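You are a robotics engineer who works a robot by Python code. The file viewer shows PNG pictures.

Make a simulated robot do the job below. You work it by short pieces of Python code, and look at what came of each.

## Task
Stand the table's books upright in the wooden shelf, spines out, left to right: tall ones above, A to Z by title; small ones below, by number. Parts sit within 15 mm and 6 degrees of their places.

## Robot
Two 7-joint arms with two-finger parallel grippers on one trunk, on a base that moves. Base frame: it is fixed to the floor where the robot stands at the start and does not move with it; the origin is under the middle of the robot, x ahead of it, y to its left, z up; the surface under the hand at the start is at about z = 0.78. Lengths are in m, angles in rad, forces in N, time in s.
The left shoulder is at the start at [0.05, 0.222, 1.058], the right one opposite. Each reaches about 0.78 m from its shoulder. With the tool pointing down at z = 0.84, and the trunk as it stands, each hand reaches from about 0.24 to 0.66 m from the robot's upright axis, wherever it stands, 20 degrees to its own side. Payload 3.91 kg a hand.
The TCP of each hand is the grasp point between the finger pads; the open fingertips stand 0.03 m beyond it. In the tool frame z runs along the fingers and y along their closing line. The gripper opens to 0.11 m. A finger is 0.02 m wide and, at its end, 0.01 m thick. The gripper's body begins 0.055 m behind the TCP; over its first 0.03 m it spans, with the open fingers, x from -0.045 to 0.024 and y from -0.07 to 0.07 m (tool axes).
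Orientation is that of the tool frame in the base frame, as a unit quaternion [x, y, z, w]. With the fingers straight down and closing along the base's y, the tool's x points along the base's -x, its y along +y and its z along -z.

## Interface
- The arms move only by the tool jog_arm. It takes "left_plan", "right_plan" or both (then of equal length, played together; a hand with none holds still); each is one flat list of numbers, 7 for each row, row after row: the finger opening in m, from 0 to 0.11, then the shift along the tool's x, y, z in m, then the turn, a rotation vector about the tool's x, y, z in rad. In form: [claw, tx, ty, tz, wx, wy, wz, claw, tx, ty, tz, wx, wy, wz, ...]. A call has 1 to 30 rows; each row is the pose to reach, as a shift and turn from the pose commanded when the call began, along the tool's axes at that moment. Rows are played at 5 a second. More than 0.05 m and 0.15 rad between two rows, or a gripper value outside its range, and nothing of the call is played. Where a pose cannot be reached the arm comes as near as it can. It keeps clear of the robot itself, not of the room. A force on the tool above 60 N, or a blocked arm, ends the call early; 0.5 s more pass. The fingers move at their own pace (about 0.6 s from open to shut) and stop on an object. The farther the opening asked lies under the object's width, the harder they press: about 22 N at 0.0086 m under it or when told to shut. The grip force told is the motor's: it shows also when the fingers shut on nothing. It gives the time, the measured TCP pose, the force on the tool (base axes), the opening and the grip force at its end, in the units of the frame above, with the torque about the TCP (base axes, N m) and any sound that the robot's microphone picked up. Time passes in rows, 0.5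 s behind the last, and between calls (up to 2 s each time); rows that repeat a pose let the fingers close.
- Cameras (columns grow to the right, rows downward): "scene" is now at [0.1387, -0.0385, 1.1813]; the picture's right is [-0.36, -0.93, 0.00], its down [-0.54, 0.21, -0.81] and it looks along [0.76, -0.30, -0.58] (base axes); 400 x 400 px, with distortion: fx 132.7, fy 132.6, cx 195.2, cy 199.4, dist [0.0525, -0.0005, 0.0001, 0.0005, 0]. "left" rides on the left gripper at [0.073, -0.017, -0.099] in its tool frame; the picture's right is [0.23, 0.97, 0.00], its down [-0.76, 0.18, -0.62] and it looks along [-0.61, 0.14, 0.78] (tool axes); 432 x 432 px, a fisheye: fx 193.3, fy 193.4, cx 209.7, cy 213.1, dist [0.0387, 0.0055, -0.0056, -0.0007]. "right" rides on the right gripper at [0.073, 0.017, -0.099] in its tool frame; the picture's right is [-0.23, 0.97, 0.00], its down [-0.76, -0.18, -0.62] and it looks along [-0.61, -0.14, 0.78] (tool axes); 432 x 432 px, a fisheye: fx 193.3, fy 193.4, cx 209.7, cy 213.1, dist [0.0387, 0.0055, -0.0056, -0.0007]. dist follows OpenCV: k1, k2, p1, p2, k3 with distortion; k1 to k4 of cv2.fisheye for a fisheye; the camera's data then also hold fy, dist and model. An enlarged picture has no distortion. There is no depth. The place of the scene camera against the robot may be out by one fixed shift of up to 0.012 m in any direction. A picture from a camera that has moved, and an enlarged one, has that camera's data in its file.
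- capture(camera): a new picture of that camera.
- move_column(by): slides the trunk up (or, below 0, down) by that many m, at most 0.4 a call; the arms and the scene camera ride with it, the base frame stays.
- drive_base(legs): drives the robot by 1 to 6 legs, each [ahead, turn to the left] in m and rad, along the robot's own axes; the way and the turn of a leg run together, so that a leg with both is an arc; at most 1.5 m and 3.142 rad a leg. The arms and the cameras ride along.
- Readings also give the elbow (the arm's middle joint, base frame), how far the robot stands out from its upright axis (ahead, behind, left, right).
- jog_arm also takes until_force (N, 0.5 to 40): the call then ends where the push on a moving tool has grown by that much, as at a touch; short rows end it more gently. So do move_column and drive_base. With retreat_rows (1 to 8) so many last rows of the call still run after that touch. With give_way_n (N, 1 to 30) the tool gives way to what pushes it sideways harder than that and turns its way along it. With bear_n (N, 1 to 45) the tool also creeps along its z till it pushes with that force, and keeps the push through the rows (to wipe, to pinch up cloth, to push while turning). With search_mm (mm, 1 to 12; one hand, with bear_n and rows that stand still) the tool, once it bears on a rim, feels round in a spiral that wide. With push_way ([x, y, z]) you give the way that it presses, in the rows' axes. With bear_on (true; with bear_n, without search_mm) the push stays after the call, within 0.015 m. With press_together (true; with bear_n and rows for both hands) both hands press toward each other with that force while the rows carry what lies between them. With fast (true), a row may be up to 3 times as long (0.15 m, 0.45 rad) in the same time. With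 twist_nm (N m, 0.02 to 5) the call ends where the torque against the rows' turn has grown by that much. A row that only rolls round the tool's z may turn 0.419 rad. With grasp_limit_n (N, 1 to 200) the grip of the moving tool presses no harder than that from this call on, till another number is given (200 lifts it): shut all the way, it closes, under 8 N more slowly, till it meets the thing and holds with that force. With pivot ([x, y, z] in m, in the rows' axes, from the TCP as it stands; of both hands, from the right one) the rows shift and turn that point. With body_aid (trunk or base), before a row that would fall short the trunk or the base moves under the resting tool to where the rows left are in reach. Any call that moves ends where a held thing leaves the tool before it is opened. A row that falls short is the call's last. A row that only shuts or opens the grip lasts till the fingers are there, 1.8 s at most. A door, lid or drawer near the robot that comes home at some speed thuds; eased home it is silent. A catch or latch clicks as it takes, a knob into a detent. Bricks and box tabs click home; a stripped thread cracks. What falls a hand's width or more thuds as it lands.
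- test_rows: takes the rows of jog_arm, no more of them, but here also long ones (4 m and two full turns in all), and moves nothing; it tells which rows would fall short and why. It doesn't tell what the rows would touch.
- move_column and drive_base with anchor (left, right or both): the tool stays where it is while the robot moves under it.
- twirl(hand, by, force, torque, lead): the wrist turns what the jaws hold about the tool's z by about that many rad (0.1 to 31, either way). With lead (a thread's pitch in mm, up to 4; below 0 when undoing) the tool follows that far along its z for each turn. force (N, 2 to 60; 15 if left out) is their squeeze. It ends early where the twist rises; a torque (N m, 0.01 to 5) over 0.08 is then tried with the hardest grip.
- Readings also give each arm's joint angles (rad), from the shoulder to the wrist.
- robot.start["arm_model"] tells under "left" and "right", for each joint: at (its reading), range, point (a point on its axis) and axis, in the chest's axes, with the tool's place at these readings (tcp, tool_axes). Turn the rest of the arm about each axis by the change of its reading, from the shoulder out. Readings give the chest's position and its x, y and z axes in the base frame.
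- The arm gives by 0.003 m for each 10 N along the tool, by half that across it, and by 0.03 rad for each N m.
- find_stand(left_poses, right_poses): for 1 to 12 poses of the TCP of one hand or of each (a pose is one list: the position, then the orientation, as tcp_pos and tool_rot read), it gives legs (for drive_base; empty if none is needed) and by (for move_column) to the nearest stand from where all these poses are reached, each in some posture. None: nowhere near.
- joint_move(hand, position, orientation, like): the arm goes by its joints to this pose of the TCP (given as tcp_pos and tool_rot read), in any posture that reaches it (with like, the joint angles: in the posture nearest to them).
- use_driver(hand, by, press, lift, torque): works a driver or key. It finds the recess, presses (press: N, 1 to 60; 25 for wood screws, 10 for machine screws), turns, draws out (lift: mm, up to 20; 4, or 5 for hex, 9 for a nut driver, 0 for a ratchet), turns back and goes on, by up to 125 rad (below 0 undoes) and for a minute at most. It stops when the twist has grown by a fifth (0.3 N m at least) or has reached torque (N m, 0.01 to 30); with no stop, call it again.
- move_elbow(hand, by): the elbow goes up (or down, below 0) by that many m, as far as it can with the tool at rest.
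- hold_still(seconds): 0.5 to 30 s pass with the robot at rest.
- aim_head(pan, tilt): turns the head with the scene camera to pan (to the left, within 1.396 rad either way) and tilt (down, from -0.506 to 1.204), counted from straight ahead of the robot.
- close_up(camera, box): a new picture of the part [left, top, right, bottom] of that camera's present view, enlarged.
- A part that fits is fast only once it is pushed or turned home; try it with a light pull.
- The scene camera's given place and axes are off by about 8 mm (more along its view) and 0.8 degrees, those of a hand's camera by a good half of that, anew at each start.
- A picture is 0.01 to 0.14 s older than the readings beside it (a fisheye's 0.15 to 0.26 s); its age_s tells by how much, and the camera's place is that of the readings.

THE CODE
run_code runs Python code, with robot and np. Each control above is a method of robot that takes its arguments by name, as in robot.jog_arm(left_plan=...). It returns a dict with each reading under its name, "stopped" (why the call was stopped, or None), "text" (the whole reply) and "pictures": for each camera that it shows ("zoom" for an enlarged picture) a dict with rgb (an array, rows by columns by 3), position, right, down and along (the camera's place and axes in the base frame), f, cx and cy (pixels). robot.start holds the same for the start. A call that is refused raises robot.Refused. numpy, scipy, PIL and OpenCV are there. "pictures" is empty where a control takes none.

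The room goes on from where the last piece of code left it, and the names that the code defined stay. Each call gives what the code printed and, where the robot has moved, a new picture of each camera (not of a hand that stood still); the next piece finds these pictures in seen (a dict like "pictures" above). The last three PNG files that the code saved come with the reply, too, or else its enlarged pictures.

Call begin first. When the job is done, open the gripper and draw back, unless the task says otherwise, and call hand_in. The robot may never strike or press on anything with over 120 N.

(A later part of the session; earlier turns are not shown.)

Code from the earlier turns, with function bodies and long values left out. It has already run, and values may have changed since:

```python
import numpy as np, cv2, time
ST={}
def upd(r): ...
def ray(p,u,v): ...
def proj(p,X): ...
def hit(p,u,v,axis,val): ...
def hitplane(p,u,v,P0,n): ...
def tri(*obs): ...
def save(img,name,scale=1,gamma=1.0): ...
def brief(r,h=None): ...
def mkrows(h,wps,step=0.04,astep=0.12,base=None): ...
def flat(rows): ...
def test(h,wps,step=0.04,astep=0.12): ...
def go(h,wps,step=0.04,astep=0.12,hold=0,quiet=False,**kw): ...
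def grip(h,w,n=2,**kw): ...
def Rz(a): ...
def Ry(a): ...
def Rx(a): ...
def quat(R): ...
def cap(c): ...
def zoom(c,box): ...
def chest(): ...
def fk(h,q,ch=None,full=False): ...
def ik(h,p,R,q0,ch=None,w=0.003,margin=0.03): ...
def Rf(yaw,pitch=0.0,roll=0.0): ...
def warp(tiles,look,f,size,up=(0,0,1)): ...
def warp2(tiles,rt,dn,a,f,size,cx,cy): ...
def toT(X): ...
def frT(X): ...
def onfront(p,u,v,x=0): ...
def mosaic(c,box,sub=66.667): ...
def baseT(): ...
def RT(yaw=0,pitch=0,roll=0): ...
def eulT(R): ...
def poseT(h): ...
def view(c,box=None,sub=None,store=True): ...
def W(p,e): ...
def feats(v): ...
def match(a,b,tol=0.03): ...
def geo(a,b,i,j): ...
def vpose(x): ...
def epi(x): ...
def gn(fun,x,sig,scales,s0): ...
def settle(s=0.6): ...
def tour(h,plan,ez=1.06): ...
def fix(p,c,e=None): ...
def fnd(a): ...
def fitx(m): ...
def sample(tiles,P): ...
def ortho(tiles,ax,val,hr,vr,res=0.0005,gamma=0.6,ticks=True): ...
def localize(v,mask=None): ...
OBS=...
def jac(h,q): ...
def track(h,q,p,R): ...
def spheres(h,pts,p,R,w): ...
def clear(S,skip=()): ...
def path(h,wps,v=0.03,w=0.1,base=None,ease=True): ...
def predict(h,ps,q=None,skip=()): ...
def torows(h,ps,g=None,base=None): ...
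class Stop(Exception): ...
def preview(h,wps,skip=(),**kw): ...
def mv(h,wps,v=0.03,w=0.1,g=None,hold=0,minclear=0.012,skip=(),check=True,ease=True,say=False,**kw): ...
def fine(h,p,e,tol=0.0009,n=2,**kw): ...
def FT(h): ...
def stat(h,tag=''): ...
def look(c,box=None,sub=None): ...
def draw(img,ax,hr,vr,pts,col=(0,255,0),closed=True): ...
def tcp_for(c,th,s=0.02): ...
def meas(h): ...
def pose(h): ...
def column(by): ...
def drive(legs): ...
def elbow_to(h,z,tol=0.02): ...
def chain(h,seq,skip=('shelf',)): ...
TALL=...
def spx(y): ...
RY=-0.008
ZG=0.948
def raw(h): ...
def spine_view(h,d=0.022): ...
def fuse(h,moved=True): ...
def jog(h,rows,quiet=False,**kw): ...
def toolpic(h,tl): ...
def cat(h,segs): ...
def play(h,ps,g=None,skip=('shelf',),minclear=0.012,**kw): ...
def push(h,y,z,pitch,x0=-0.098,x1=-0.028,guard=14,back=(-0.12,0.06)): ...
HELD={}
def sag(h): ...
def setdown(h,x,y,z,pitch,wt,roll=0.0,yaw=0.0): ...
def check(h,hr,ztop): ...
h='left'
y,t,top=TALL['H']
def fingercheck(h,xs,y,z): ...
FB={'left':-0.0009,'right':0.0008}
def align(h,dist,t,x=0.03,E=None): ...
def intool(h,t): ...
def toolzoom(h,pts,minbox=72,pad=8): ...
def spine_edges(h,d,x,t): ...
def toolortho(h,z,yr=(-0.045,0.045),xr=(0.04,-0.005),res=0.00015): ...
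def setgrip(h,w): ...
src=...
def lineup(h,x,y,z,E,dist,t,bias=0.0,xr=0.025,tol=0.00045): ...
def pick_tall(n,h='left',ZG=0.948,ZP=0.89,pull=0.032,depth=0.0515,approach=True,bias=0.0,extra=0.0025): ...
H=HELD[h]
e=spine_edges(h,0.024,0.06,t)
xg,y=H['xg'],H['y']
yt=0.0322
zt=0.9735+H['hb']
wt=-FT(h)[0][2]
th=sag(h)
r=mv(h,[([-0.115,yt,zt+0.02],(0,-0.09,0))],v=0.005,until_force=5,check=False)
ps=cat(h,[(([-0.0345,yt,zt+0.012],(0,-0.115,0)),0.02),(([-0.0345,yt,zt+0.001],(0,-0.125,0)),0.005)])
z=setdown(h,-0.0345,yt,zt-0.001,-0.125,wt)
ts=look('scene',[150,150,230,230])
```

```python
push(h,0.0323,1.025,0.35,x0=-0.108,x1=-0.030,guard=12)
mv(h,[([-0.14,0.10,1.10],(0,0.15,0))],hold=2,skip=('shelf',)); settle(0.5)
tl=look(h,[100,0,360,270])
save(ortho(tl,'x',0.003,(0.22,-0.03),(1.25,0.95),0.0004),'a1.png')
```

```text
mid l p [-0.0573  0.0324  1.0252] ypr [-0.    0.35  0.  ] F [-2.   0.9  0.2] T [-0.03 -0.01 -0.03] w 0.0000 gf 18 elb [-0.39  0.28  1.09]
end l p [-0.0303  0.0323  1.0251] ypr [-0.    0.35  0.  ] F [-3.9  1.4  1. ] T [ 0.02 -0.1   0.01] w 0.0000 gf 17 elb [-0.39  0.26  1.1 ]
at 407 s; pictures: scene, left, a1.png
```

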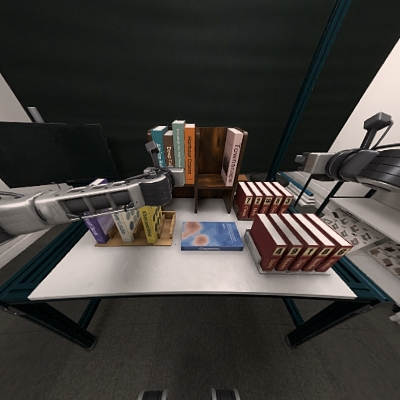

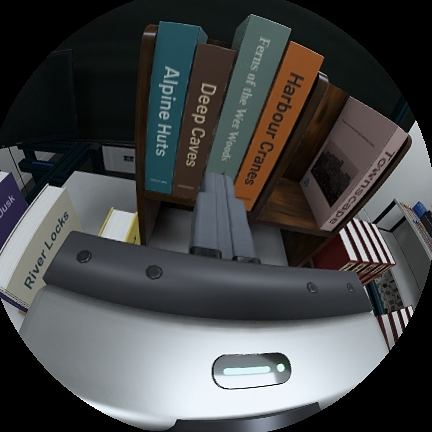

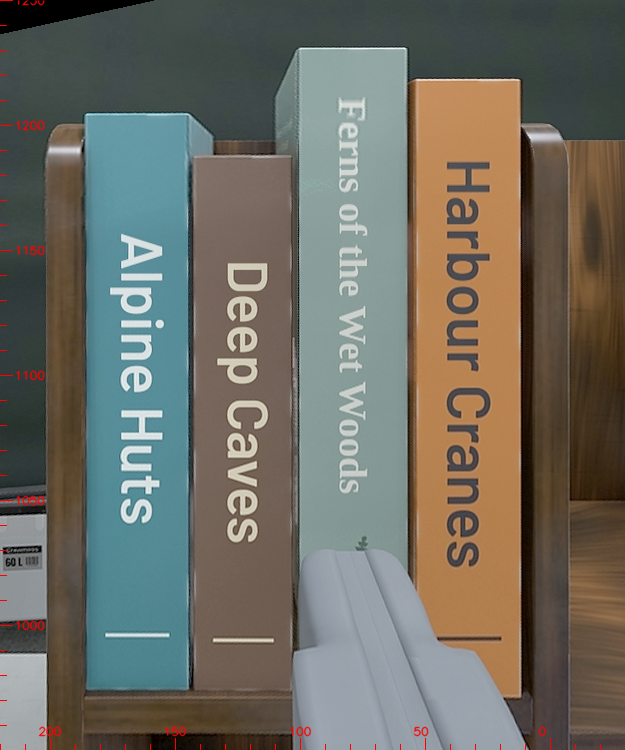

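```python
mv('left',[([-0.2,0.36,1.17],(0,0.2,0))],say=True)
h='right'; print(ST['right_joint angles'],ST['chest position'])
for pch in (1.0,1.2):
    seq=[([-0.17,-0.10,1.08],(0,0.6,0)),([-0.10,-0.0645,0.92],(0,pch,0)),([-0.0786,-0.0645,0.8186],None),([-0.29,-0.0645,0.8186],None),([-0.27,-0.0645,0.95],None)]
    chain(h,seq,skip=())
```

```text
l p [-0.2001  0.3603  1.1701] ypr [-0.   0.2 -0. ] F [-0.1 -0.1  0.1] T [0. 0. 0.] w 0.0000 gf 17 elb [-0.61  0.53  1.16]
[1.559, 1.363, -1.449, 2.012, 0.483, -0.717, -1.969] [0.0541, -0.1957, 1.157]
[-0.17 -0.1   1.08] {'q': array([ 1.59,  0.67, -1.49,  1.93,  0.68, -1.37, -1.81]), 'elb': array([-0.432, -0.368,  1.164]), 'clear': (0.1493, 'body', 4), 'err': 0.0, 'jm': (0.44, 4)}
[-0.1   -0.064  0.92 ] {'q': array([ 1.4 ,  0.34, -1.56,  1.24,  0.95, -1.15, -2.11]), 'elb': array([-0.394, -0.279,  1.109]), 'clear': (0.0661, 'cam', 'shelf'), 'err': 0.0, 'jm': (0.62, 4)}
[-0.079 -0.064  0.819] {'q': array([ 1.24,  0.19, -1.61,  0.9 ,  0.89, -0.91, -2.18]), 'elb': array([-0.398, -0.237,  1.061]), 'clear': (0.0323, 'body', 'S'), 'err': 0.0, 'jm': (0.59, 2)}
[-0.29  -0.064  0.819] {'q': array([ 1.15,  0.56, -1.73,  1.95,  0.5 , -1.34, -1.55]), 'elb': array([-0.44 , -0.341,  1.047]), 'clear': (0.0323, 'body', 'S'), 'err': 0.0, 'jm': (0.56, 4)}
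[-0.27  -0.064  0.95 ] {'q': array([ 1.39,  0.59, -1.54,  2.06,  0.84, -1.52, -1.67]), 'elb': array([-0.424, -0.349,  1.112]), 'clear': (0.0754, 'body', 'table'), 'err': 0.0, 'jm': (0.46, 4)}
[-0.17 -0.1   1.08] {'q': array([ 1.59,  0.67, -1.49,  1.93,  0.68, -1.37, -1.81]), 'elb': array([-0.432, -0.368,  1.164]), 'clear': (0.1493, 'body', 4), 'err': 0.0, 'jm': (0.44, 4)}
[-0.1   -0.064  0.92 ] {'q': array([ 1.43,  0.25, -1.52,  1.03,  1.17, -1.26, -2.31]), 'elb': array([-0.387, -0.253,  1.116]), 'clear': (0.0393, 'cam', 'shelf'), 'err': 0.0001, 'jm': (0.63, 4)}
[-0.079 -0.064  0.819] {'q': array([ 1.27,  0.06, -1.54,  0.62,  1.16, -1.02, -2.48]), 'elb': array([-0.393, -0.198,  1.068]), 'clear': (0.0179, 'cam', 'shelf'), 'err': 0.0001, 'jm': (0.46, 2)}
[-0.29  -0.064  0.819] {'q': array([ 1.21,  0.54, -1.7 ,  1.86,  0.8 , -1.31, -1.68]), 'elb': array([-0.431, -0.336,  1.062]), 'clear': (0.0311, 'cam', 'shelf'), 'err': 0.0001, 'jm': (0.53, 2)}
[-0.27  -0.064  0.95 ] {'q': array([ 1.45,  0.57, -1.53,  1.93,  1.1 , -1.51, -1.77]), 'elb': array([-0.418, -0.342,  1.125]), 'clear': (0.0813, 'fore', 4), 'err': 0.0, 'jm': (0.5, 6)}
at 410 s; pictures: scene, left
```

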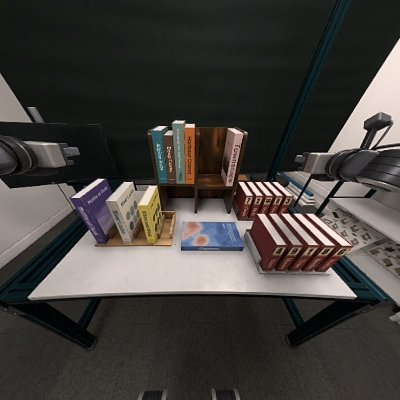

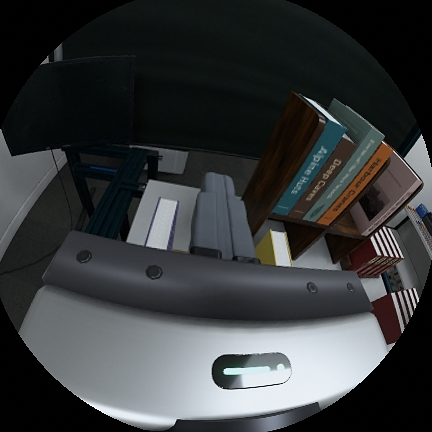

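```python
E=(0,1.12,0); yS=-0.0645
mv(h,[([-0.17,-0.10,1.08],(0,0.6,0)),([-0.11,yS,0.92],E),([-0.078,yS,0.85],E)],g=0.10,hold=1); stat(h); raw(h)
r=mv(h,[([-0.078,yS,0.8194],E)],v=0.005,until_force=4); stat(h); raw(h)
if r['stopped']: raise Stop('touch')
r=mv(h,[([-0.15,yS,0.8194],E)],v=0.005,until_force=10); stat(h); raw(h)
if r['stopped']: raise Stop('force')
r=mv(h,[([-0.25,yS,0.8194],E)],v=0.005,until_force=10); stat(h); raw(h); settle(0.5)
ts=look('scene',[130,215,290,310])
save(ortho(ts,'z',0.81,(0.14,-0.27),(-0.2,-0.46),0.0005),'a1.png')
```

```text
r p [-0.078  -0.0642  0.8504] ypr [-0.001  1.121  0.   ] F [ 0.   0.  -0.6] T [0.05 0.03 0.  ] w 0.0995 gf 0 elb [-0.4  -0.22  1.08]
   raw [-0.0782 -0.063   0.852 ] [-0.006  1.124  0.001] chest [0.0539, -0.1953, 1.1606]
 r p [-0.0781 -0.0642  0.8194] ypr [-0.001  1.12   0.   ] F [ 0.4  0.3 -0.8] T [ 0.02 -0.01  0.01] w 0.0995 gf 0 elb [-0.4  -0.21  1.06]
   raw [-0.0786 -0.0626  0.8194] [-0.005  1.122  0.002] chest [0.054, -0.1953, 1.1605]
 r p [-0.1499 -0.0643  0.8195] ypr [-0.001  1.12   0.   ] F [1.  0.9 1. ] T [ 0.03  0.03 -0.02] w 0.0995 gf 0 elb [-0.41 -0.28  1.06]
   raw [-0.1493 -0.0634  0.8199] [-0.005  1.122  0.002] chest [0.0539, -0.1953, 1.1605]
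 r p [-0.2499 -0.0643  0.8195] ypr [-0.001  1.12   0.   ] F [1.1 0.7 1.4] T [ 0.   -0.05  0.05] w 0.0995 gf 0 elb [-0.43 -0.33  1.05]
   raw [-0.2492 -0.0632  0.8204] [-0.005  1.122  0.002] chest [0.0539, -0.1953, 1.1601]
at 425 s; pictures: scene, right, a1.png
```

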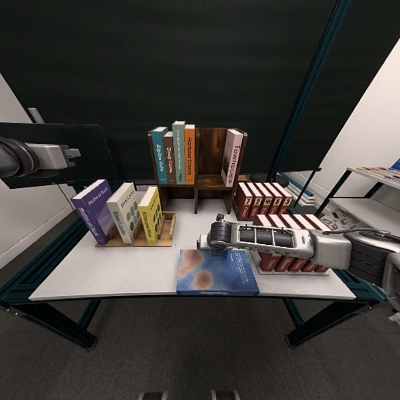

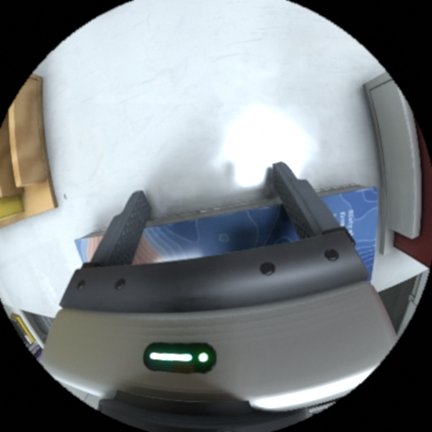

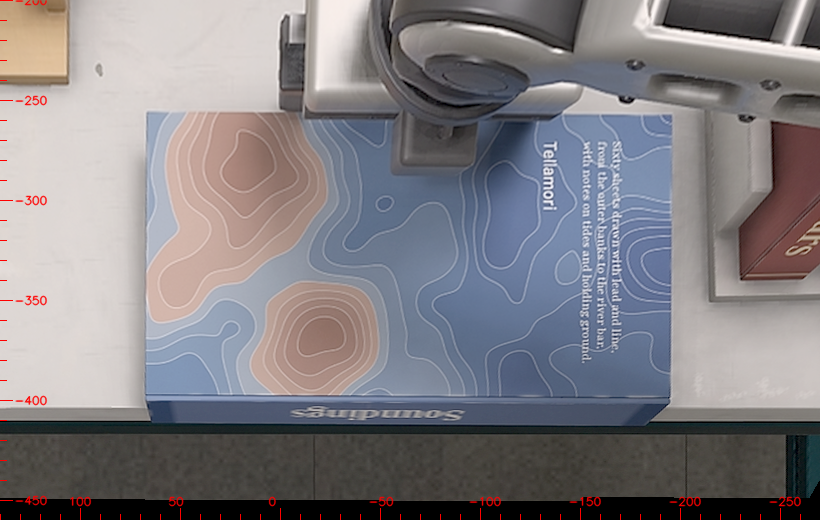

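```python
r=mv(h,[([-0.295,yS,0.8194],E)],v=0.004,until_force=10); stat(h)
mv(h,[([-0.283,yS,0.822],E),([-0.27,yS,0.90],E),([-0.25,yS,1.0],(0,0.6,0))],v=0.02); stat(h)
OBS['S']=([-0.443,-0.197,0.78],[-0.30,0.068,0.81])
drive([[-0.25,0]]); stat(h); stat('left')
ts=look('scene',[130,180,290,290])
save(ortho(ts,'z',0.81,(0.14,-0.27),(-0.25,-0.50),0.0005),'a1.png')
```

```text
r p [-0.2948 -0.0644  0.8194] ypr [0.001 1.12  0.   ] F [ 1.7 -0.3  2.3] T [-0.15 -0.02  0.01] w 0.0995 gf 0 elb [-0.44 -0.34  1.04]
 r p [-0.2499 -0.0644  1.0001] ypr [0.    0.599 0.   ] F [ 0.3 -0.6  0.2] T [0. 0. 0.] w 0.0995 gf 0 elb [-0.43 -0.35  1.11]
base (array([-0.9815,  0.0244]), np.float64(-0.0009289765998337918))
 r p [-0.5046 -0.0638  1.0003] ypr [0.006 0.598 0.001] F [-0.2 -0.6  0.4] T [-0.02  0.02 -0.02] w 0.0995 gf 0 elb [-0.68 -0.35  1.11]
 l p [-0.4554  0.3616  1.1713] ypr [-0.001  0.205  0.001] F [ 0.1 -0.9  0.1] T [-0.    0.01  0.01] w 0.0000 gf 17 elb [-0.87  0.54  1.16]
at 434 s; pictures: scene, right, left, a1.png
```

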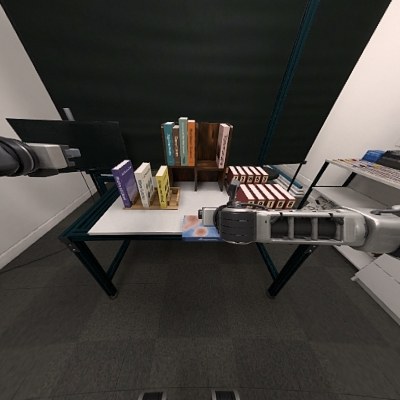

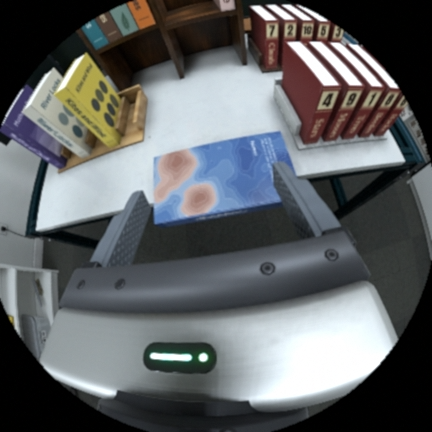

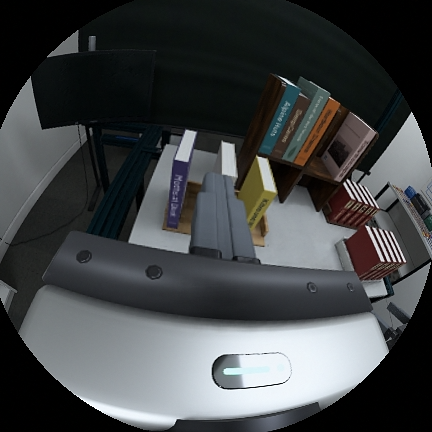

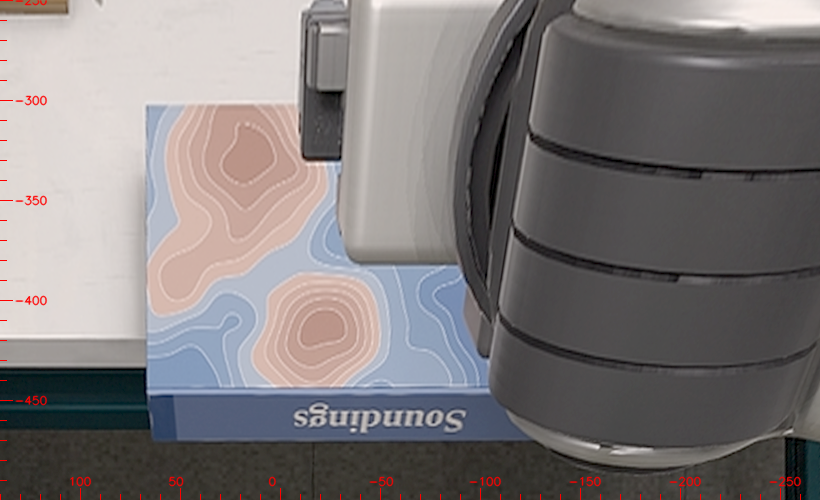

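```python
E=(0,0,np.pi/2); yg=-0.0735; zg=0.795
seq=[([-0.52,yg,0.92],(0,0.2,1.0)),([-0.51,yg,zg],E),([-0.427,yg,zg],E),([-0.44,yg,1.02],E),([-0.44,-0.12,1.11],(0,0,0))]
chain(h,seq,skip=('S',))
mv(h,seq[:2],g=0.05,hold=1); mv(h,[([-0.485,yg,zg],E)],v=0.01,hold=1); fine(h,[-0.485,yg,zg],E); stat(h); raw(h); settle(0.5)
print(spine_edges(h,-0.0415,0.03,0.030))
save(toolortho(h,0.0415,xr=(0.06,0.0)),'a1.png')
```

```text
[-0.52  -0.074  0.92 ] {'q': array([ 0.84,  0.63, -1.57,  2.09, -0.54, -1.47, -0.52]), 'elb': array([-0.745, -0.358,  0.992]), 'clear': (0.2107, 'body', 'table'), 'err': 0.0, 'jm': (0.3, 4)}
[-0.51  -0.074  0.795] {'q': array([ 0.57,  0.47, -1.58,  1.53, -1.06, -1.31,  0.45]), 'elb': array([-0.783, -0.315,  0.93 ]), 'clear': (0.172, 'body', 'table'), 'err': 0.0, 'jm': (0.45, 4)}
[-0.427 -0.074  0.795] {'q': array([ 0.69,  0.36, -1.54,  1.25, -1.01, -1.13,  0.54]), 'elb': array([-0.75 , -0.284,  0.941]), 'clear': (0.089, 'body', 'table'), 'err': 0.0, 'jm': (0.73, 6)}
[-0.44  -0.074  1.02 ] {'q': array([ 0.93,  0.59, -1.34,  1.98, -0.52, -1.31, -0.07]), 'elb': array([-0.722, -0.347,  1.011]), 'clear': (0.0898, 'body', 'table'), 'err': 0.0, 'jm': (0.54, 4)}
[-0.44 -0.12  1.11] {'q': array([ 1.49,  0.79, -1.67,  2.14, -0.15, -1.36, -1.47]), 'elb': array([-0.71 , -0.396,  1.141]), 'clear': (0.2075, 'body', 'table'), 'err': 0.0001, 'jm': (0.37, 4)}
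 r p [-0.4854 -0.0734  0.7956] ypr [ 0.    -0.001  1.57 ] F [-0.1  1.1  0.7] T [-0.01  0.03 -0.01] w 0.0505 gf 0 elb [-0.78 -0.31  0.93]
   raw [-0.4862 -0.0732  0.7968] [ 0.001 -0.002  1.569] chest [-0.1945, -0.1411, 1.1604]
[-0.0147  0.0177]
at 440 s; pictures: scene, right, a1.png
```

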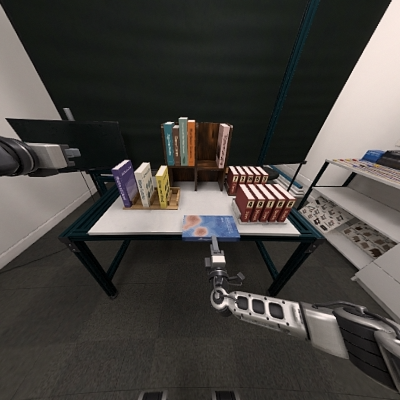

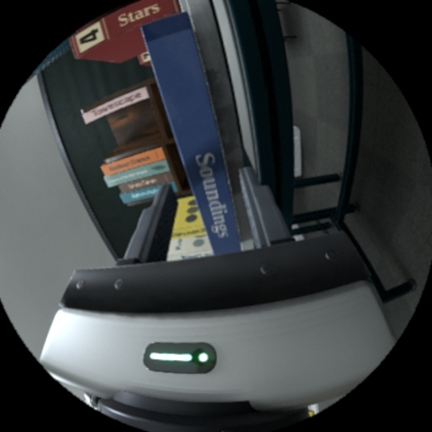

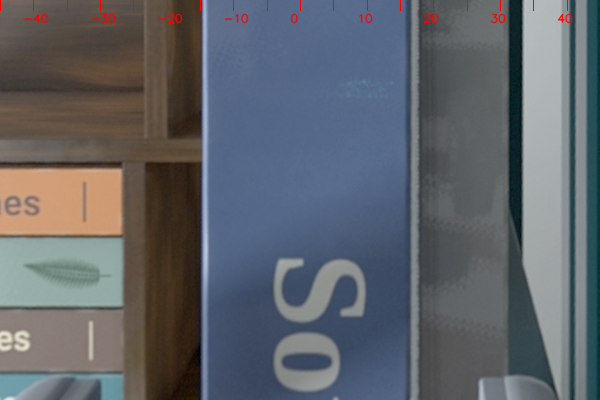

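```python
r=mv(h,[([-0.4275,yg,zg+0.0003],E)],v=0.005,until_force=3); stat(h)
if r['stopped']: raise Stop('touch')
grip(h,0.0,n=3,quiet=True); stat(h,'closed')
mv(h,[([-0.4275,yg,zg+0.015],E)],v=0.005,hold=3); stat(h,'lifted')
OBS.pop('S')
if FT(h)[0][2]<-5: raise Stop('heavy')
mv(h,[([-0.44,yg,1.02],E),([-0.44,-0.125,1.115],(0,0,0))],v=0.025,w=0.08,hold=2); stat(h); settle(0.5)
ts=look('scene',[170,110,300,260]); p,e=poseT(h)
save(ortho(ts,'y',p[1]+0.0155,(-0.28,-0.50),(1.27,0.94),0.0006),'a1.png')
```

```text
r p [-0.4274 -0.0734  0.7953] ypr [-0.    -0.     1.571] F [-0.1  0.6 -0.7] T [-0.02 -0.01  0.02] w 0.0505 gf 0 elb [-0.75 -0.28  0.94]
closed r p [-0.4274 -0.0734  0.7953] ypr [-0.    -0.     1.571] F [-0.3 -0.2 -0.9] T [0.12 0.08 0.01] w 0.0306 gf 22 elb [-0.75 -0.28  0.94]
lifted r p [-0.4275 -0.0734  0.8103] ypr [-0.001  0.     1.57 ] F [-0.1 -0.3 -1. ] T [-0.03  0.15  0.  ] w 0.0306 gf 23 elb [-0.75 -0.29  0.95]
 r p [-0.44   -0.1252  1.1149] ypr [-0. -0. -0.] F [-0.3 -0.3 -2.5] T [0.02 0.12 0.  ] w 0.0307 gf 22 elb [-0.71 -0.4   1.14]
at 454 s; pictures: scene, right, a1.png
```

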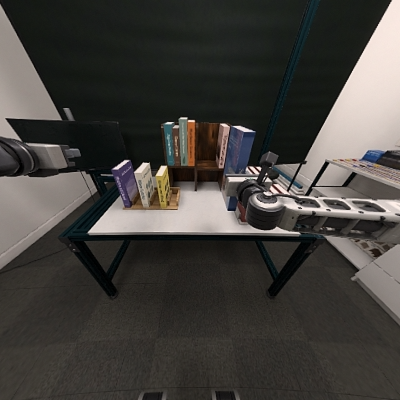

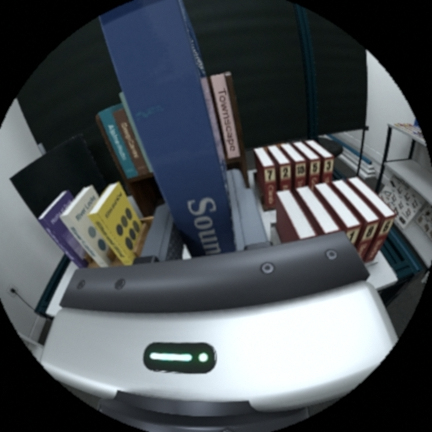

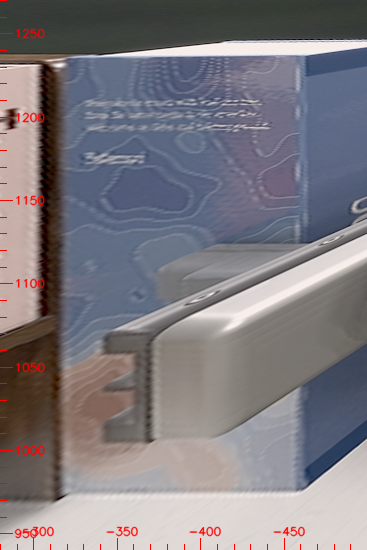

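```python
drive([[0.25,0]]); stat(h)
zt=0.9585+0.1405
mv(h,[([-0.16,-0.126,zt+0.012],(0,-0.005,0))],hold=1); fine(h,[-0.16,-0.126,zt+0.012],(0,-0.005,0))
mv(h,[([-0.034,-0.126,zt+0.010],(0,-0.005,0))],v=0.02,skip=('shelf',),hold=1); stat(h); raw(h)
mv(h,[([-0.034,-0.132,zt+0.003],(0,-0.005,0))],v=0.003,check=False,hold=2); stat(h)
for yy in (-0.134,-0.1355,-0.137,-0.138):
    mv(h,[([-0.034,yy,zt+0.003],(0,-0.005,0))],v=0.002,check=False,hold=4); stat(h); raw(h)
    if FT(h)[0][1]>2.0: break
tl=look(h,[100,0,330,270]); save(ortho(tl,'x',0.003,(-0.08,-0.22),(1.25,1.1),0.0003),'a1.png')
```

```text
base (array([-0.7316,  0.0239]), np.float64(-0.0024584402934152427))
 r p [-0.1886 -0.1271  1.1143] ypr [-0.001 -0.    -0.001] F [-0.4  0.5 -1.3] T [-0.01  0.13  0.  ] w 0.0307 gf 22 elb [-0.46 -0.4   1.14]
 r p [-0.0348 -0.1263  1.1092] ypr [-0.001 -0.005  0.   ] F [-0.3 -0.6 -2.1] T [ 0.    0.08 -0.01] w 0.0307 gf 22 elb [-0.42 -0.34  1.14]
   raw [-0.0364 -0.1269  1.1097] [-0.002 -0.006  0.001] chest [0.0508, -0.194, 1.1643]
 r p [-0.0338 -0.1321  1.1018] ypr [-0.001 -0.004  0.   ] F [-0.2  0.6 -1.3] T [-0.03  0.12 -0.01] w 0.0307 gf 22 elb [-0.42 -0.34  1.14]
 r p [-0.0339 -0.134   1.1023] ypr [-0.    -0.005  0.   ] F [ 0.5  0.3 -1.6] T [0.1  0.12 0.08] w 0.0307 gf 22 elb [-0.42 -0.34  1.14]
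   raw [-0.0337 -0.1339  1.1034] [-0.001 -0.003  0.002] chest [0.0508, -0.194, 1.1643]
 r p [-0.034  -0.1357  1.102 ] ypr [ 0.    -0.005 -0.   ] F [-0.5  1.6 -2.7] T [-0.01  0.1   0.15] w 0.0307 gf 22 elb [-0.42 -0.35  1.14]
   raw [-0.0341 -0.1369  1.1022] [ 0.002 -0.004 -0.001] chest [0.0509, -0.1938, 1.1643]
 r p [-0.034 -0.137  1.102] ypr [ 0.    -0.005 -0.   ] F [-0.2  2.5 -2.3] T [-0.06  0.12  0.17] w 0.0307 gf 22 elb [-0.42 -0.35  1.14]
   raw [-0.0342 -0.137   1.1022] [ 0.003 -0.006 -0.002] chest [0.0509, -0.1938, 1.1643]
at 465 s; pictures: scene, right, left, a1.png
```

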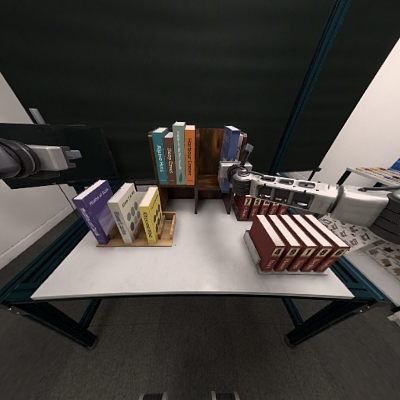

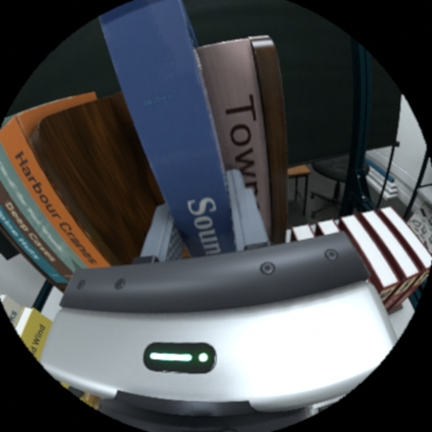

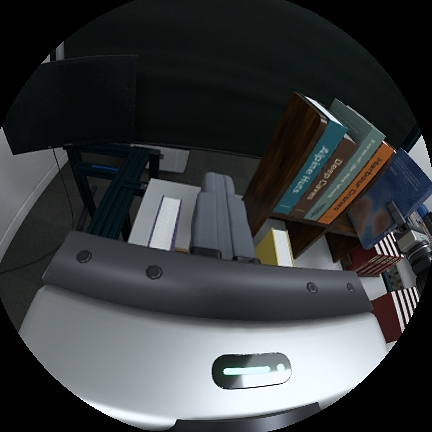

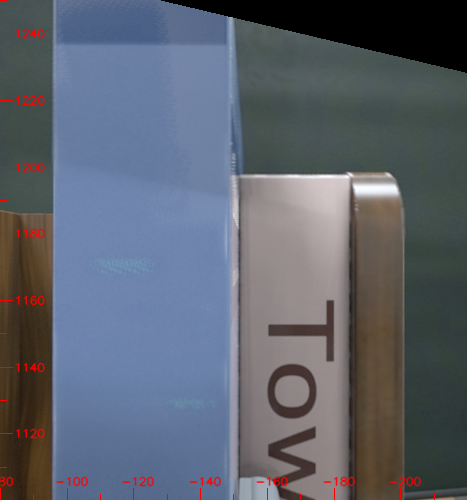

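```python
yt=-0.1355
z=setdown(h,-0.034,yt,zt-0.0005,-0.005,2.2)
grip(h,0.031+0.02,n=2,quiet=True)
mv(h,[([-0.11,yt,z+0.002],(0,0,0))],v=0.02,skip=('shelf',),hold=2); settle(0.5)
e=spine_edges(h,-0.06,0.04,0.031); print(e)
push(h,yt+0.0003,1.010,0.3,x0=-0.098,x1=-0.0285,guard=8)
mv(h,[([-0.12,-0.075,1.10],(0,0.15,0))],hold=2,skip=('shelf',)); settle(0.5)
tl=look(h,[100,0,330,270])
a=ortho(tl,'x',0.003,(0.01,-0.21),(1.25,0.94),0.0004); b=ortho(tl,'x',0.145,(0.01,-0.15),(1.25,0.94),0.0004)
save(np.hstack([a,b]),'a1.png')
```

```text
down 0.0000 r p [-0.0341 -0.1356  1.0987] ypr [-0.    -0.006 -0.   ] F [0.2 1.  0.4] T [-0.08  0.02  0.09] w 0.0307 gf 22 elb [-0.42 -0.34  1.14]
[-0.0154  0.0166]
mid r p [-0.0512 -0.1353  1.01  ] ypr [-0.   0.3 -0. ] F [-0.9 -0.2  1.5] T [-0.03 -0.01  0.04] w 0.0000 gf 17 elb [-0.42 -0.34  1.12]
t=475.7 stopped=stopped in row 6 (right hand): the force on the tool changed by as much as was asked; the commanded pose now lies on the row's line, as far along as the tool got
  right p=[0.6967, -0.4961, 1.0093] q=[0.8, -0.085, 0.59, 0.063] F=[-0.2, 0.0, 0.0] T=[0.0, 0.01, -0.02] w=0.0000 gf=17.4
  >> right joints allow a turn about the tool's z of: [4.887, -2.094] | stopped in row 6 (right hand): the force on the tool changed by as much as was asked; the commanded pose now lies on the row's line, as far along as the tool got
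end r p [-0.0354 -0.1341  1.0093] ypr [ 0.001  0.3   -0.001] F [-0.2 -0.   0. ] T [-0.    0.01 -0.02] w 0.0000 gf 17 elb [-0.42 -0.33  1.12]
at 480 s; pictures: scene, right, a1.png
```

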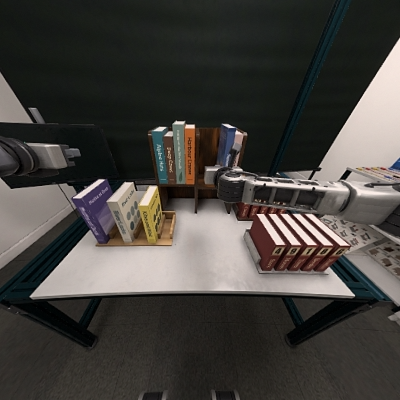

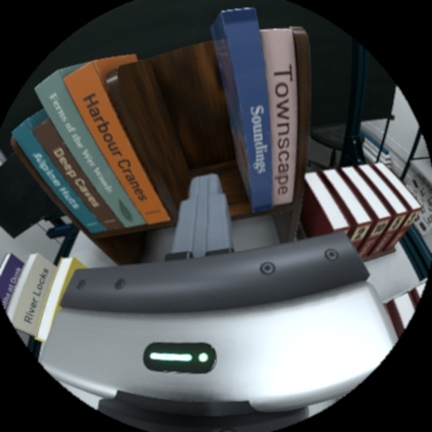

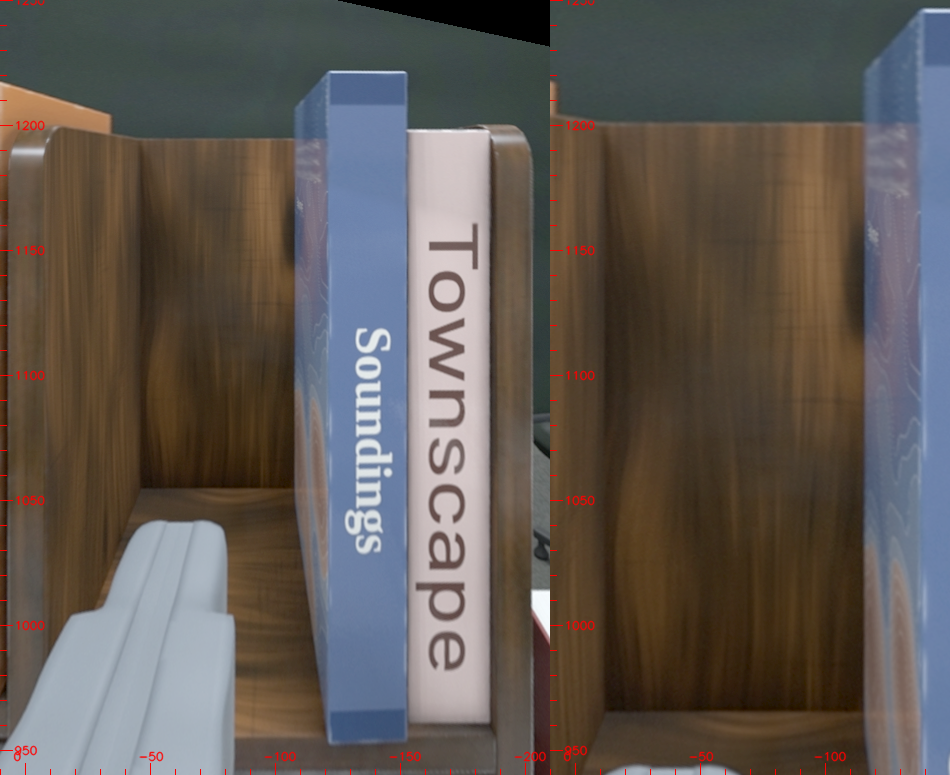

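```python
seq=[([-0.15,-0.11,1.25],(0,0.3,0)),([-0.05,-0.115,1.315],(0,0.35,0))]
chain(h,seq)
mv(h,seq,g=0.11,hold=2,skip=('shelf',)); settle(0.5); stat(h)
tl=look(h,[110,60,330,270],sub=110)
save(np.hstack([ortho(tl,'z',1.2215,(0.02,-0.22),(0.19,-0.03),0.0004),ortho(tl,'z',0.9585,(0.02,-0.22),(0.19,-0.03),0.0004,gamma=0.45)]),'a1.png')
```

```text
[-0.15 -0.11  1.25] {'q': array([ 1.85,  0.66, -1.43,  1.83,  0.69, -1.32, -1.91]), 'elb': array([-0.445, -0.365,  1.233]), 'clear': (0.1712, 'fore', 4), 'err': 0.0, 'jm': (0.64, 4)}
[-0.05  -0.115  1.315] {'q': array([ 1.93,  0.4 , -1.4 ,  1.17,  0.88, -1.11, -2.28]), 'elb': array([-0.419, -0.298,  1.263]), 'clear': (0.2598, 'upper', 1), 'err': 0.0, 'jm': (0.71, 6)}
 r p [-0.0496 -0.1157  1.3149] ypr [0.001 0.349 0.001] F [ 0.3  1.  -0.2] T [ 0.03  0.02 -0.01] w 0.1098 gf 0 elb [-0.42 -0.3   1.26]
at 483 s; pictures: scene, right, a1.png
```

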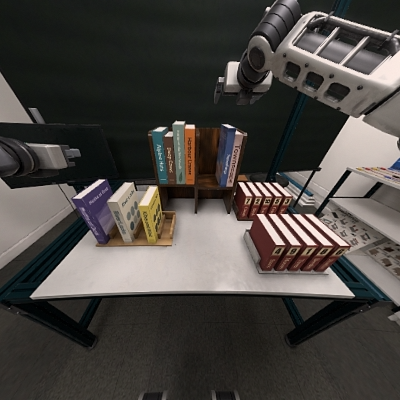

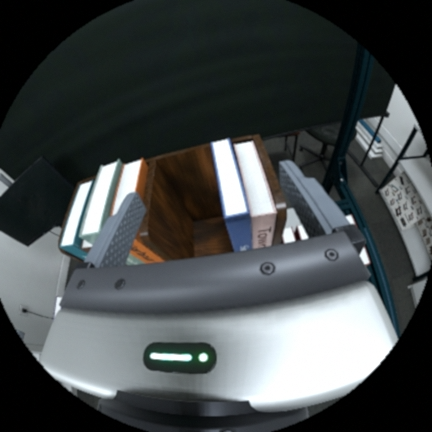

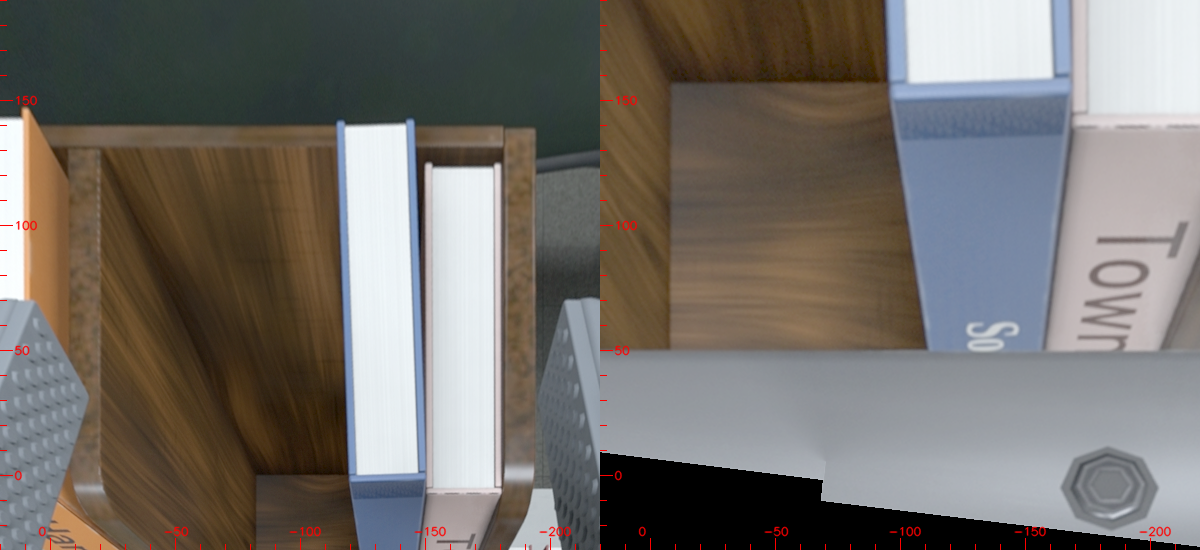

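```python
mv(h,[([-0.16,-0.2,1.28],(0,0.3,0)),([-0.17,-0.38,1.17],(0,0.2,0))],g=0.0,skip=('shelf',)); stat(h); print(ST['right_joint angles'])
drive([[0.04,0]]); column(0.03); print(ST['chest position'])
h='left'; y,t,top=TALL['R']; x0=spx(y)
seq=[([-0.255,y,1.06],(RY,0.1,0)),([-0.262,y,ZG],(RY,0,0)),([x0+0.022,y,ZG],None),([x0+0.022,y,1.195],None),([-0.16,-0.09,1.17],None),([-0.034,-0.09,1.14],(0,-0.07,0)),([-0.034,-0.102,1.119],None),([-0.028,-0.102,1.01],(0,0.3,0))]
chain(h,seq,skip=('shelf','R'))
```

```text
r p [-0.1703 -0.38    1.1701] ypr [0.001 0.201 0.   ] F [-0.1 -0.7 -0.1] T [ 0.   -0.02 -0.02] w 0.0000 gf 17 elb [-0.62 -0.49  1.17]
[1.583, 1.433, -1.428, 1.895, 0.702, -0.576, -2.206]
base (array([-0.6904,  0.0246]), np.float64(-0.0024584402934152427))
[0.0887, -0.2038, 1.1904]
[-0.255  0.3    1.06 ] {'q': array([ 1.03,  1.44, -1.54,  2.46, -0.48, -1.07, -1.33]), 'elb': array([-0.589,  0.537,  1.16 ]), 'clear': (0.0882, 'body', 'M'), 'err': 0.0001, 'jm': (0.05, 4)}
[-0.262  0.3    0.948] {'q': array([ 0.78,  1.23, -1.7 ,  2.16, -1.01, -1.22, -1.01]), 'elb': array([-0.559,  0.519,  1.105]), 'clear': (0.1058, 'body', 'M'), 'err': 0.0, 'jm': (0.08, 4)}
[-0.19   0.3    0.948] {'q': array([ 0.88,  1.11, -1.64,  1.95, -0.89, -1.08, -1.  ]), 'elb': array([-0.526,  0.503,  1.094]), 'clear': (0.0434, 'body', 'M'), 'err': 0.0, 'jm': (0.39, 4)}
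[-0.19   0.3    1.195] {'q': array([ 1.41,  1.34, -1.37,  2.33,  0.03, -0.98, -1.63]), 'elb': array([-0.555,  0.531,  1.18 ]), 'clear': (0.0434, 'body', 'M'), 'err': 0.0, 'jm': (0.18, 4)}
[-0.16 -0.09  1.17] {'q': array([ 1.43, -0.08, -1.5 ,  1.57, -0.14, -1.64, -1.65]), 'elb': array([-0.349,  0.2  ,  1.151]), 'clear': (0.1338, 'body', 'M'), 'err': 0.0, 'jm': (0.17, 4)}
[-0.034 -0.09   1.14 ] {'q': array([ 1.41, -0.2 , -1.56,  0.95, -0.25, -1.16, -1.48]), 'elb': array([-0.357,  0.165,  1.145]), 'clear': (0.1429, 'upper', 'K'), 'err': 0.0, 'jm': (0.2, 2)}
[-0.034 -0.102  1.119] {'q': array([ 1.38, -0.26, -1.58,  0.86, -0.29, -1.14, -1.43]), 'elb': array([-0.364,  0.148,  1.136]), 'clear': (0.1466, 'upper', 'K'), 'err': 0.0, 'jm': (0.14, 2)}
[-0.028 -0.102  1.01 ] {'q': array([ 1.27, -0.34, -1.51,  0.65, -0.03, -0.99, -1.61]), 'elb': array([-0.379,  0.128,  1.11 ]), 'clear': (0.1023, 'body', 4), 'err': 0.0, 'jm': (0.07, 2)}
at 491 s; pictures: scene, right, left
```

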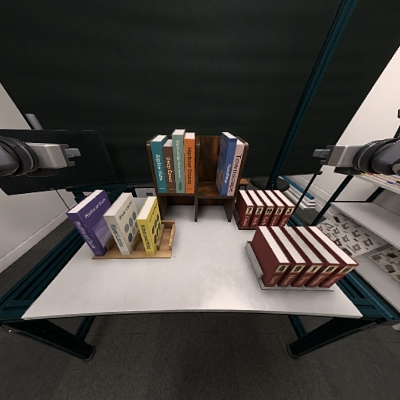

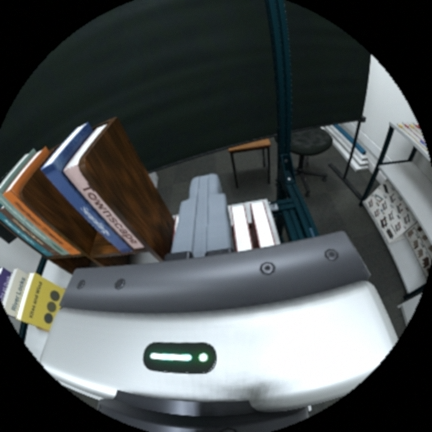

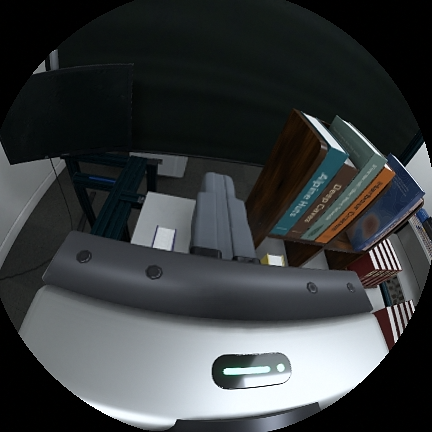

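```python
ts=look('scene',[60,200,180,280])
save(ortho(ts,'z',0.788,(0.45,0.14),(-0.18,-0.25),0.00025),'a1.png')
```

```text
at 491 s; pictures: a1.png
```

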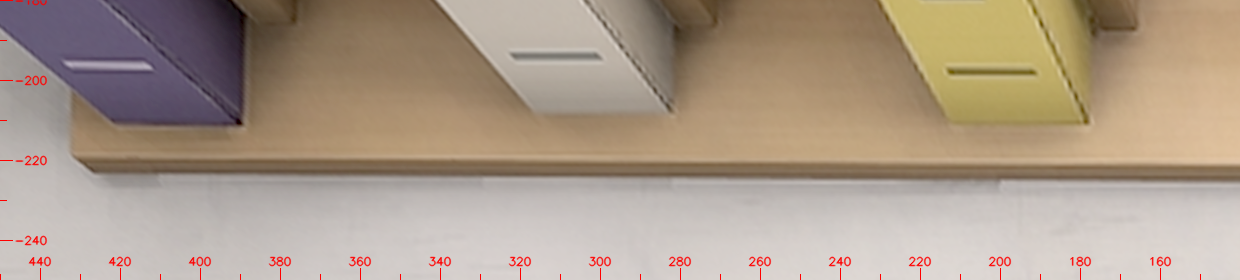

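```python
src=r'''
def pick_free(n,x0,y,h='left',depth=0.052):
    t=TALL[n][1]; E=(RY,0,0)
    mv(h,[([-0.25,y,1.06],(RY,0.1,0)),([-0.26,y,ZG],E)],g=t+0.016,v=0.035,hold=1)
    mv(h,[([x0-0.04,y,ZG],E)],v=0.01,hold=1); settle(0.5); e=spine_edges(h,-0.04,0.025,t); print(e,e[1]-e[0])
    if abs(e[1]-e[0]-t)<0.0015: y-=0.8*(e.mean()-FB[h])
    xg=x0+depth-0.03
    r=mv(h,[([xg,y,ZG],E)],v=0.005,until_force=4,skip=(n,))
    if r['stopped']: stat(h); raise Stop('touch')
    grip(h,0.0,n=3,quiet=True); stat(h,'deep')
    if abs(ST[h+'_gripper_width']-t)>0.003: raise Stop('width')
    OBS.pop(n); return xg,y
def carry_right(xg,y,ya,zt,h='left'):
    ps=cat(h,[(([xg,y,ZG+0.01],(RY,0,0)),0.01),(([xg,y,1.19],None),0.04),(([-0.17,0.08,1.185],(0,-0.01,0)),0.04),(([-0.15,ya,zt+0.022],(0,-0.03,0)),0.04)])
    play(h,ps+[ps[-1]]); stat(h,'before bay'); raw(h); return -FT(h)[0][2]
'''
open('/workdir/lib12.py','w').write(src); exec(src)
xg,y=pick_free('R',-0.208,0.299); zt=0.9585+0.1605
wt=carry_right(xg,y,-0.090,zt)
ps=cat(h,[(([-0.0345,-0.090,zt+0.015],(0,-0.05,0)),0.02),(([-0.0345,-0.098,zt+0.007],(0,-0.055,0)),0.004)]); play(h,ps); stat(h,'in')
for yy in (-0.1005,-0.102,-0.1035):
    mv(h,[([-0.0345,yy,zt+0.006],(0,-0.06,0))],v=0.002,check=False,hold=2); stat(h)
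    if FT(h)[0][1]>2.5: break
yt=yy+0.001
z=setdown(h,-0.0345,yt,zt,-0.06,wt)
grip(h,0.035+0.02,n=2,quiet=True)
mv(h,[([-0.11,yt,z+0.002],(0,0,0))],v=0.02,skip=('shelf',),hold=2); settle(0.5)
tl=look(h,[100,0,330,270]); save(ortho(tl,'x',-0.056,(-0.04,-0.19),(1.25,1.0),0.0004),'a1.png')
```

```text
[-0.0208  0.0154] 0.03615994641111066
deep l p [-0.1859  0.3004  0.9481] ypr [-0.008 -0.001  0.   ] F [-0.   0.6  0.4] T [ 0.02 -0.03 -0.06] w 0.0351 gf 22 elb [-0.52  0.5   1.09]
before bay l p [-0.15   -0.0898  1.1411] ypr [-0.001 -0.029  0.   ] F [-0.4 -0.4 -6.5] T [0.03 0.39 0.01] w 0.0351 gf 23 elb [-0.35  0.2   1.13]
   raw [-0.15   -0.0892  1.1416] [-0.004 -0.024  0.001] chest [0.09, -0.2035, 1.1918]
in l p [-0.0345 -0.0981  1.126 ] ypr [ 0.001 -0.054 -0.   ] F [ 0.5 -1.  -7.3] T [-0.01  0.43 -0.02] w 0.0351 gf 22 elb [-0.36  0.15  1.14]
 l p [-0.0343 -0.1005  1.1249] ypr [ 0.    -0.06  -0.001] F [ 0.3 -0.9 -7.4] T [0.03 0.33 0.06] w 0.0351 gf 22 elb [-0.36  0.15  1.14]
 l p [-0.0345 -0.1022  1.1251] ypr [ 0.    -0.06  -0.001] F [ 0.1  0.4 -6.6] T [0.09 0.4  0.07] w 0.0351 gf 22 elb [-0.36  0.15  1.13]
 l p [-0.0344 -0.1035  1.1249] ypr [ 0.   -0.06 -0.  ] F [ 0.3  1.6 -7.5] T [0.21 0.45 0.1 ] w 0.0350 gf 22 elb [-0.37  0.15  1.14]
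down 0.0000 l p [-0.0346 -0.1027  1.1189] ypr [ 0.   -0.06 -0.  ] F [ 0.1  0.5 -7.6] T [0.15 0.3  0.07] w 0.0352 gf 22 elb [-0.37  0.14  1.13]
down -0.0015 l p [-0.0344 -0.1025  1.1177] ypr [ 0.    -0.061 -0.   ] F [ 0.3  0.4 -4.3] T [0.05 0.18 0.02] w 0.0352 gf 21 elb [-0.37  0.15  1.13]
down -0.0030 l p [-0.0344 -0.1025  1.1164] ypr [ 0.    -0.061 -0.   ] F [-1.   0.8  0.2] T [0.02 0.2  0.02] w 0.0352 gf 22 elb [-0.37  0.14  1.13]
at 517 s; pictures: scene, left, a1.png
```

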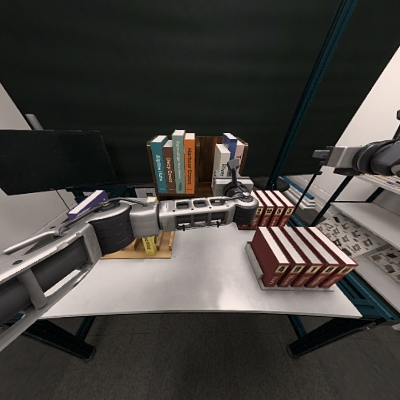

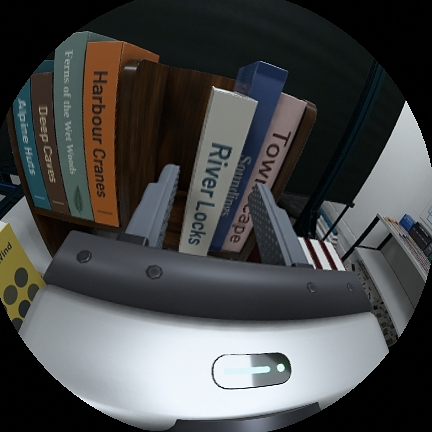

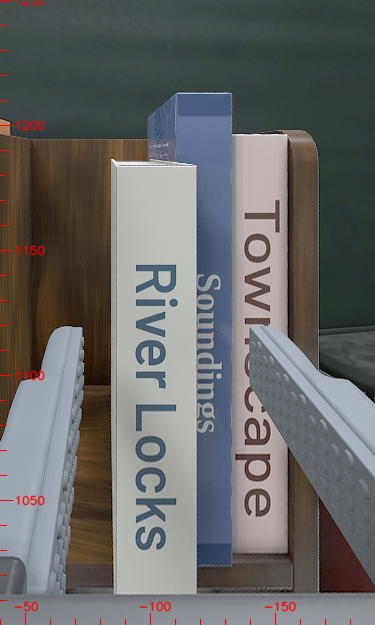

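```python
push(h,-0.1000,1.015,0.3,x0=-0.103,x1=-0.0295,guard=10)
mv(h,[([-0.12,-0.06,1.10],(0,0.15,0))],hold=2,skip=('shelf',)); settle(0.5)
tl=look(h,[100,0,360,270])
a=ortho(tl,'x',0.003,(0.01,-0.21),(1.25,0.94),0.0004); b=ortho(tl,'x',0.15,(0.01,-0.15),(1.25,0.94),0.0004)
save(np.hstack([a,b]),'a1.png')
```

```text
mid l p [-0.0543 -0.0998  1.0151] ypr [0.001 0.3   0.   ] F [-2.3  0.9  1.6] T [-0.02 -0.01 -0.03] w 0.0000 gf 16 elb [-0.37  0.15  1.1 ]
end l p [-0.0295 -0.1001  1.0151] ypr [-0.   0.3  0. ] F [-2.7 -0.5  0.7] T [-0.02 -0.    0.  ] w 0.0000 gf 17 elb [-0.38  0.13  1.11]
at 527 s; pictures: scene, left, a1.png
```

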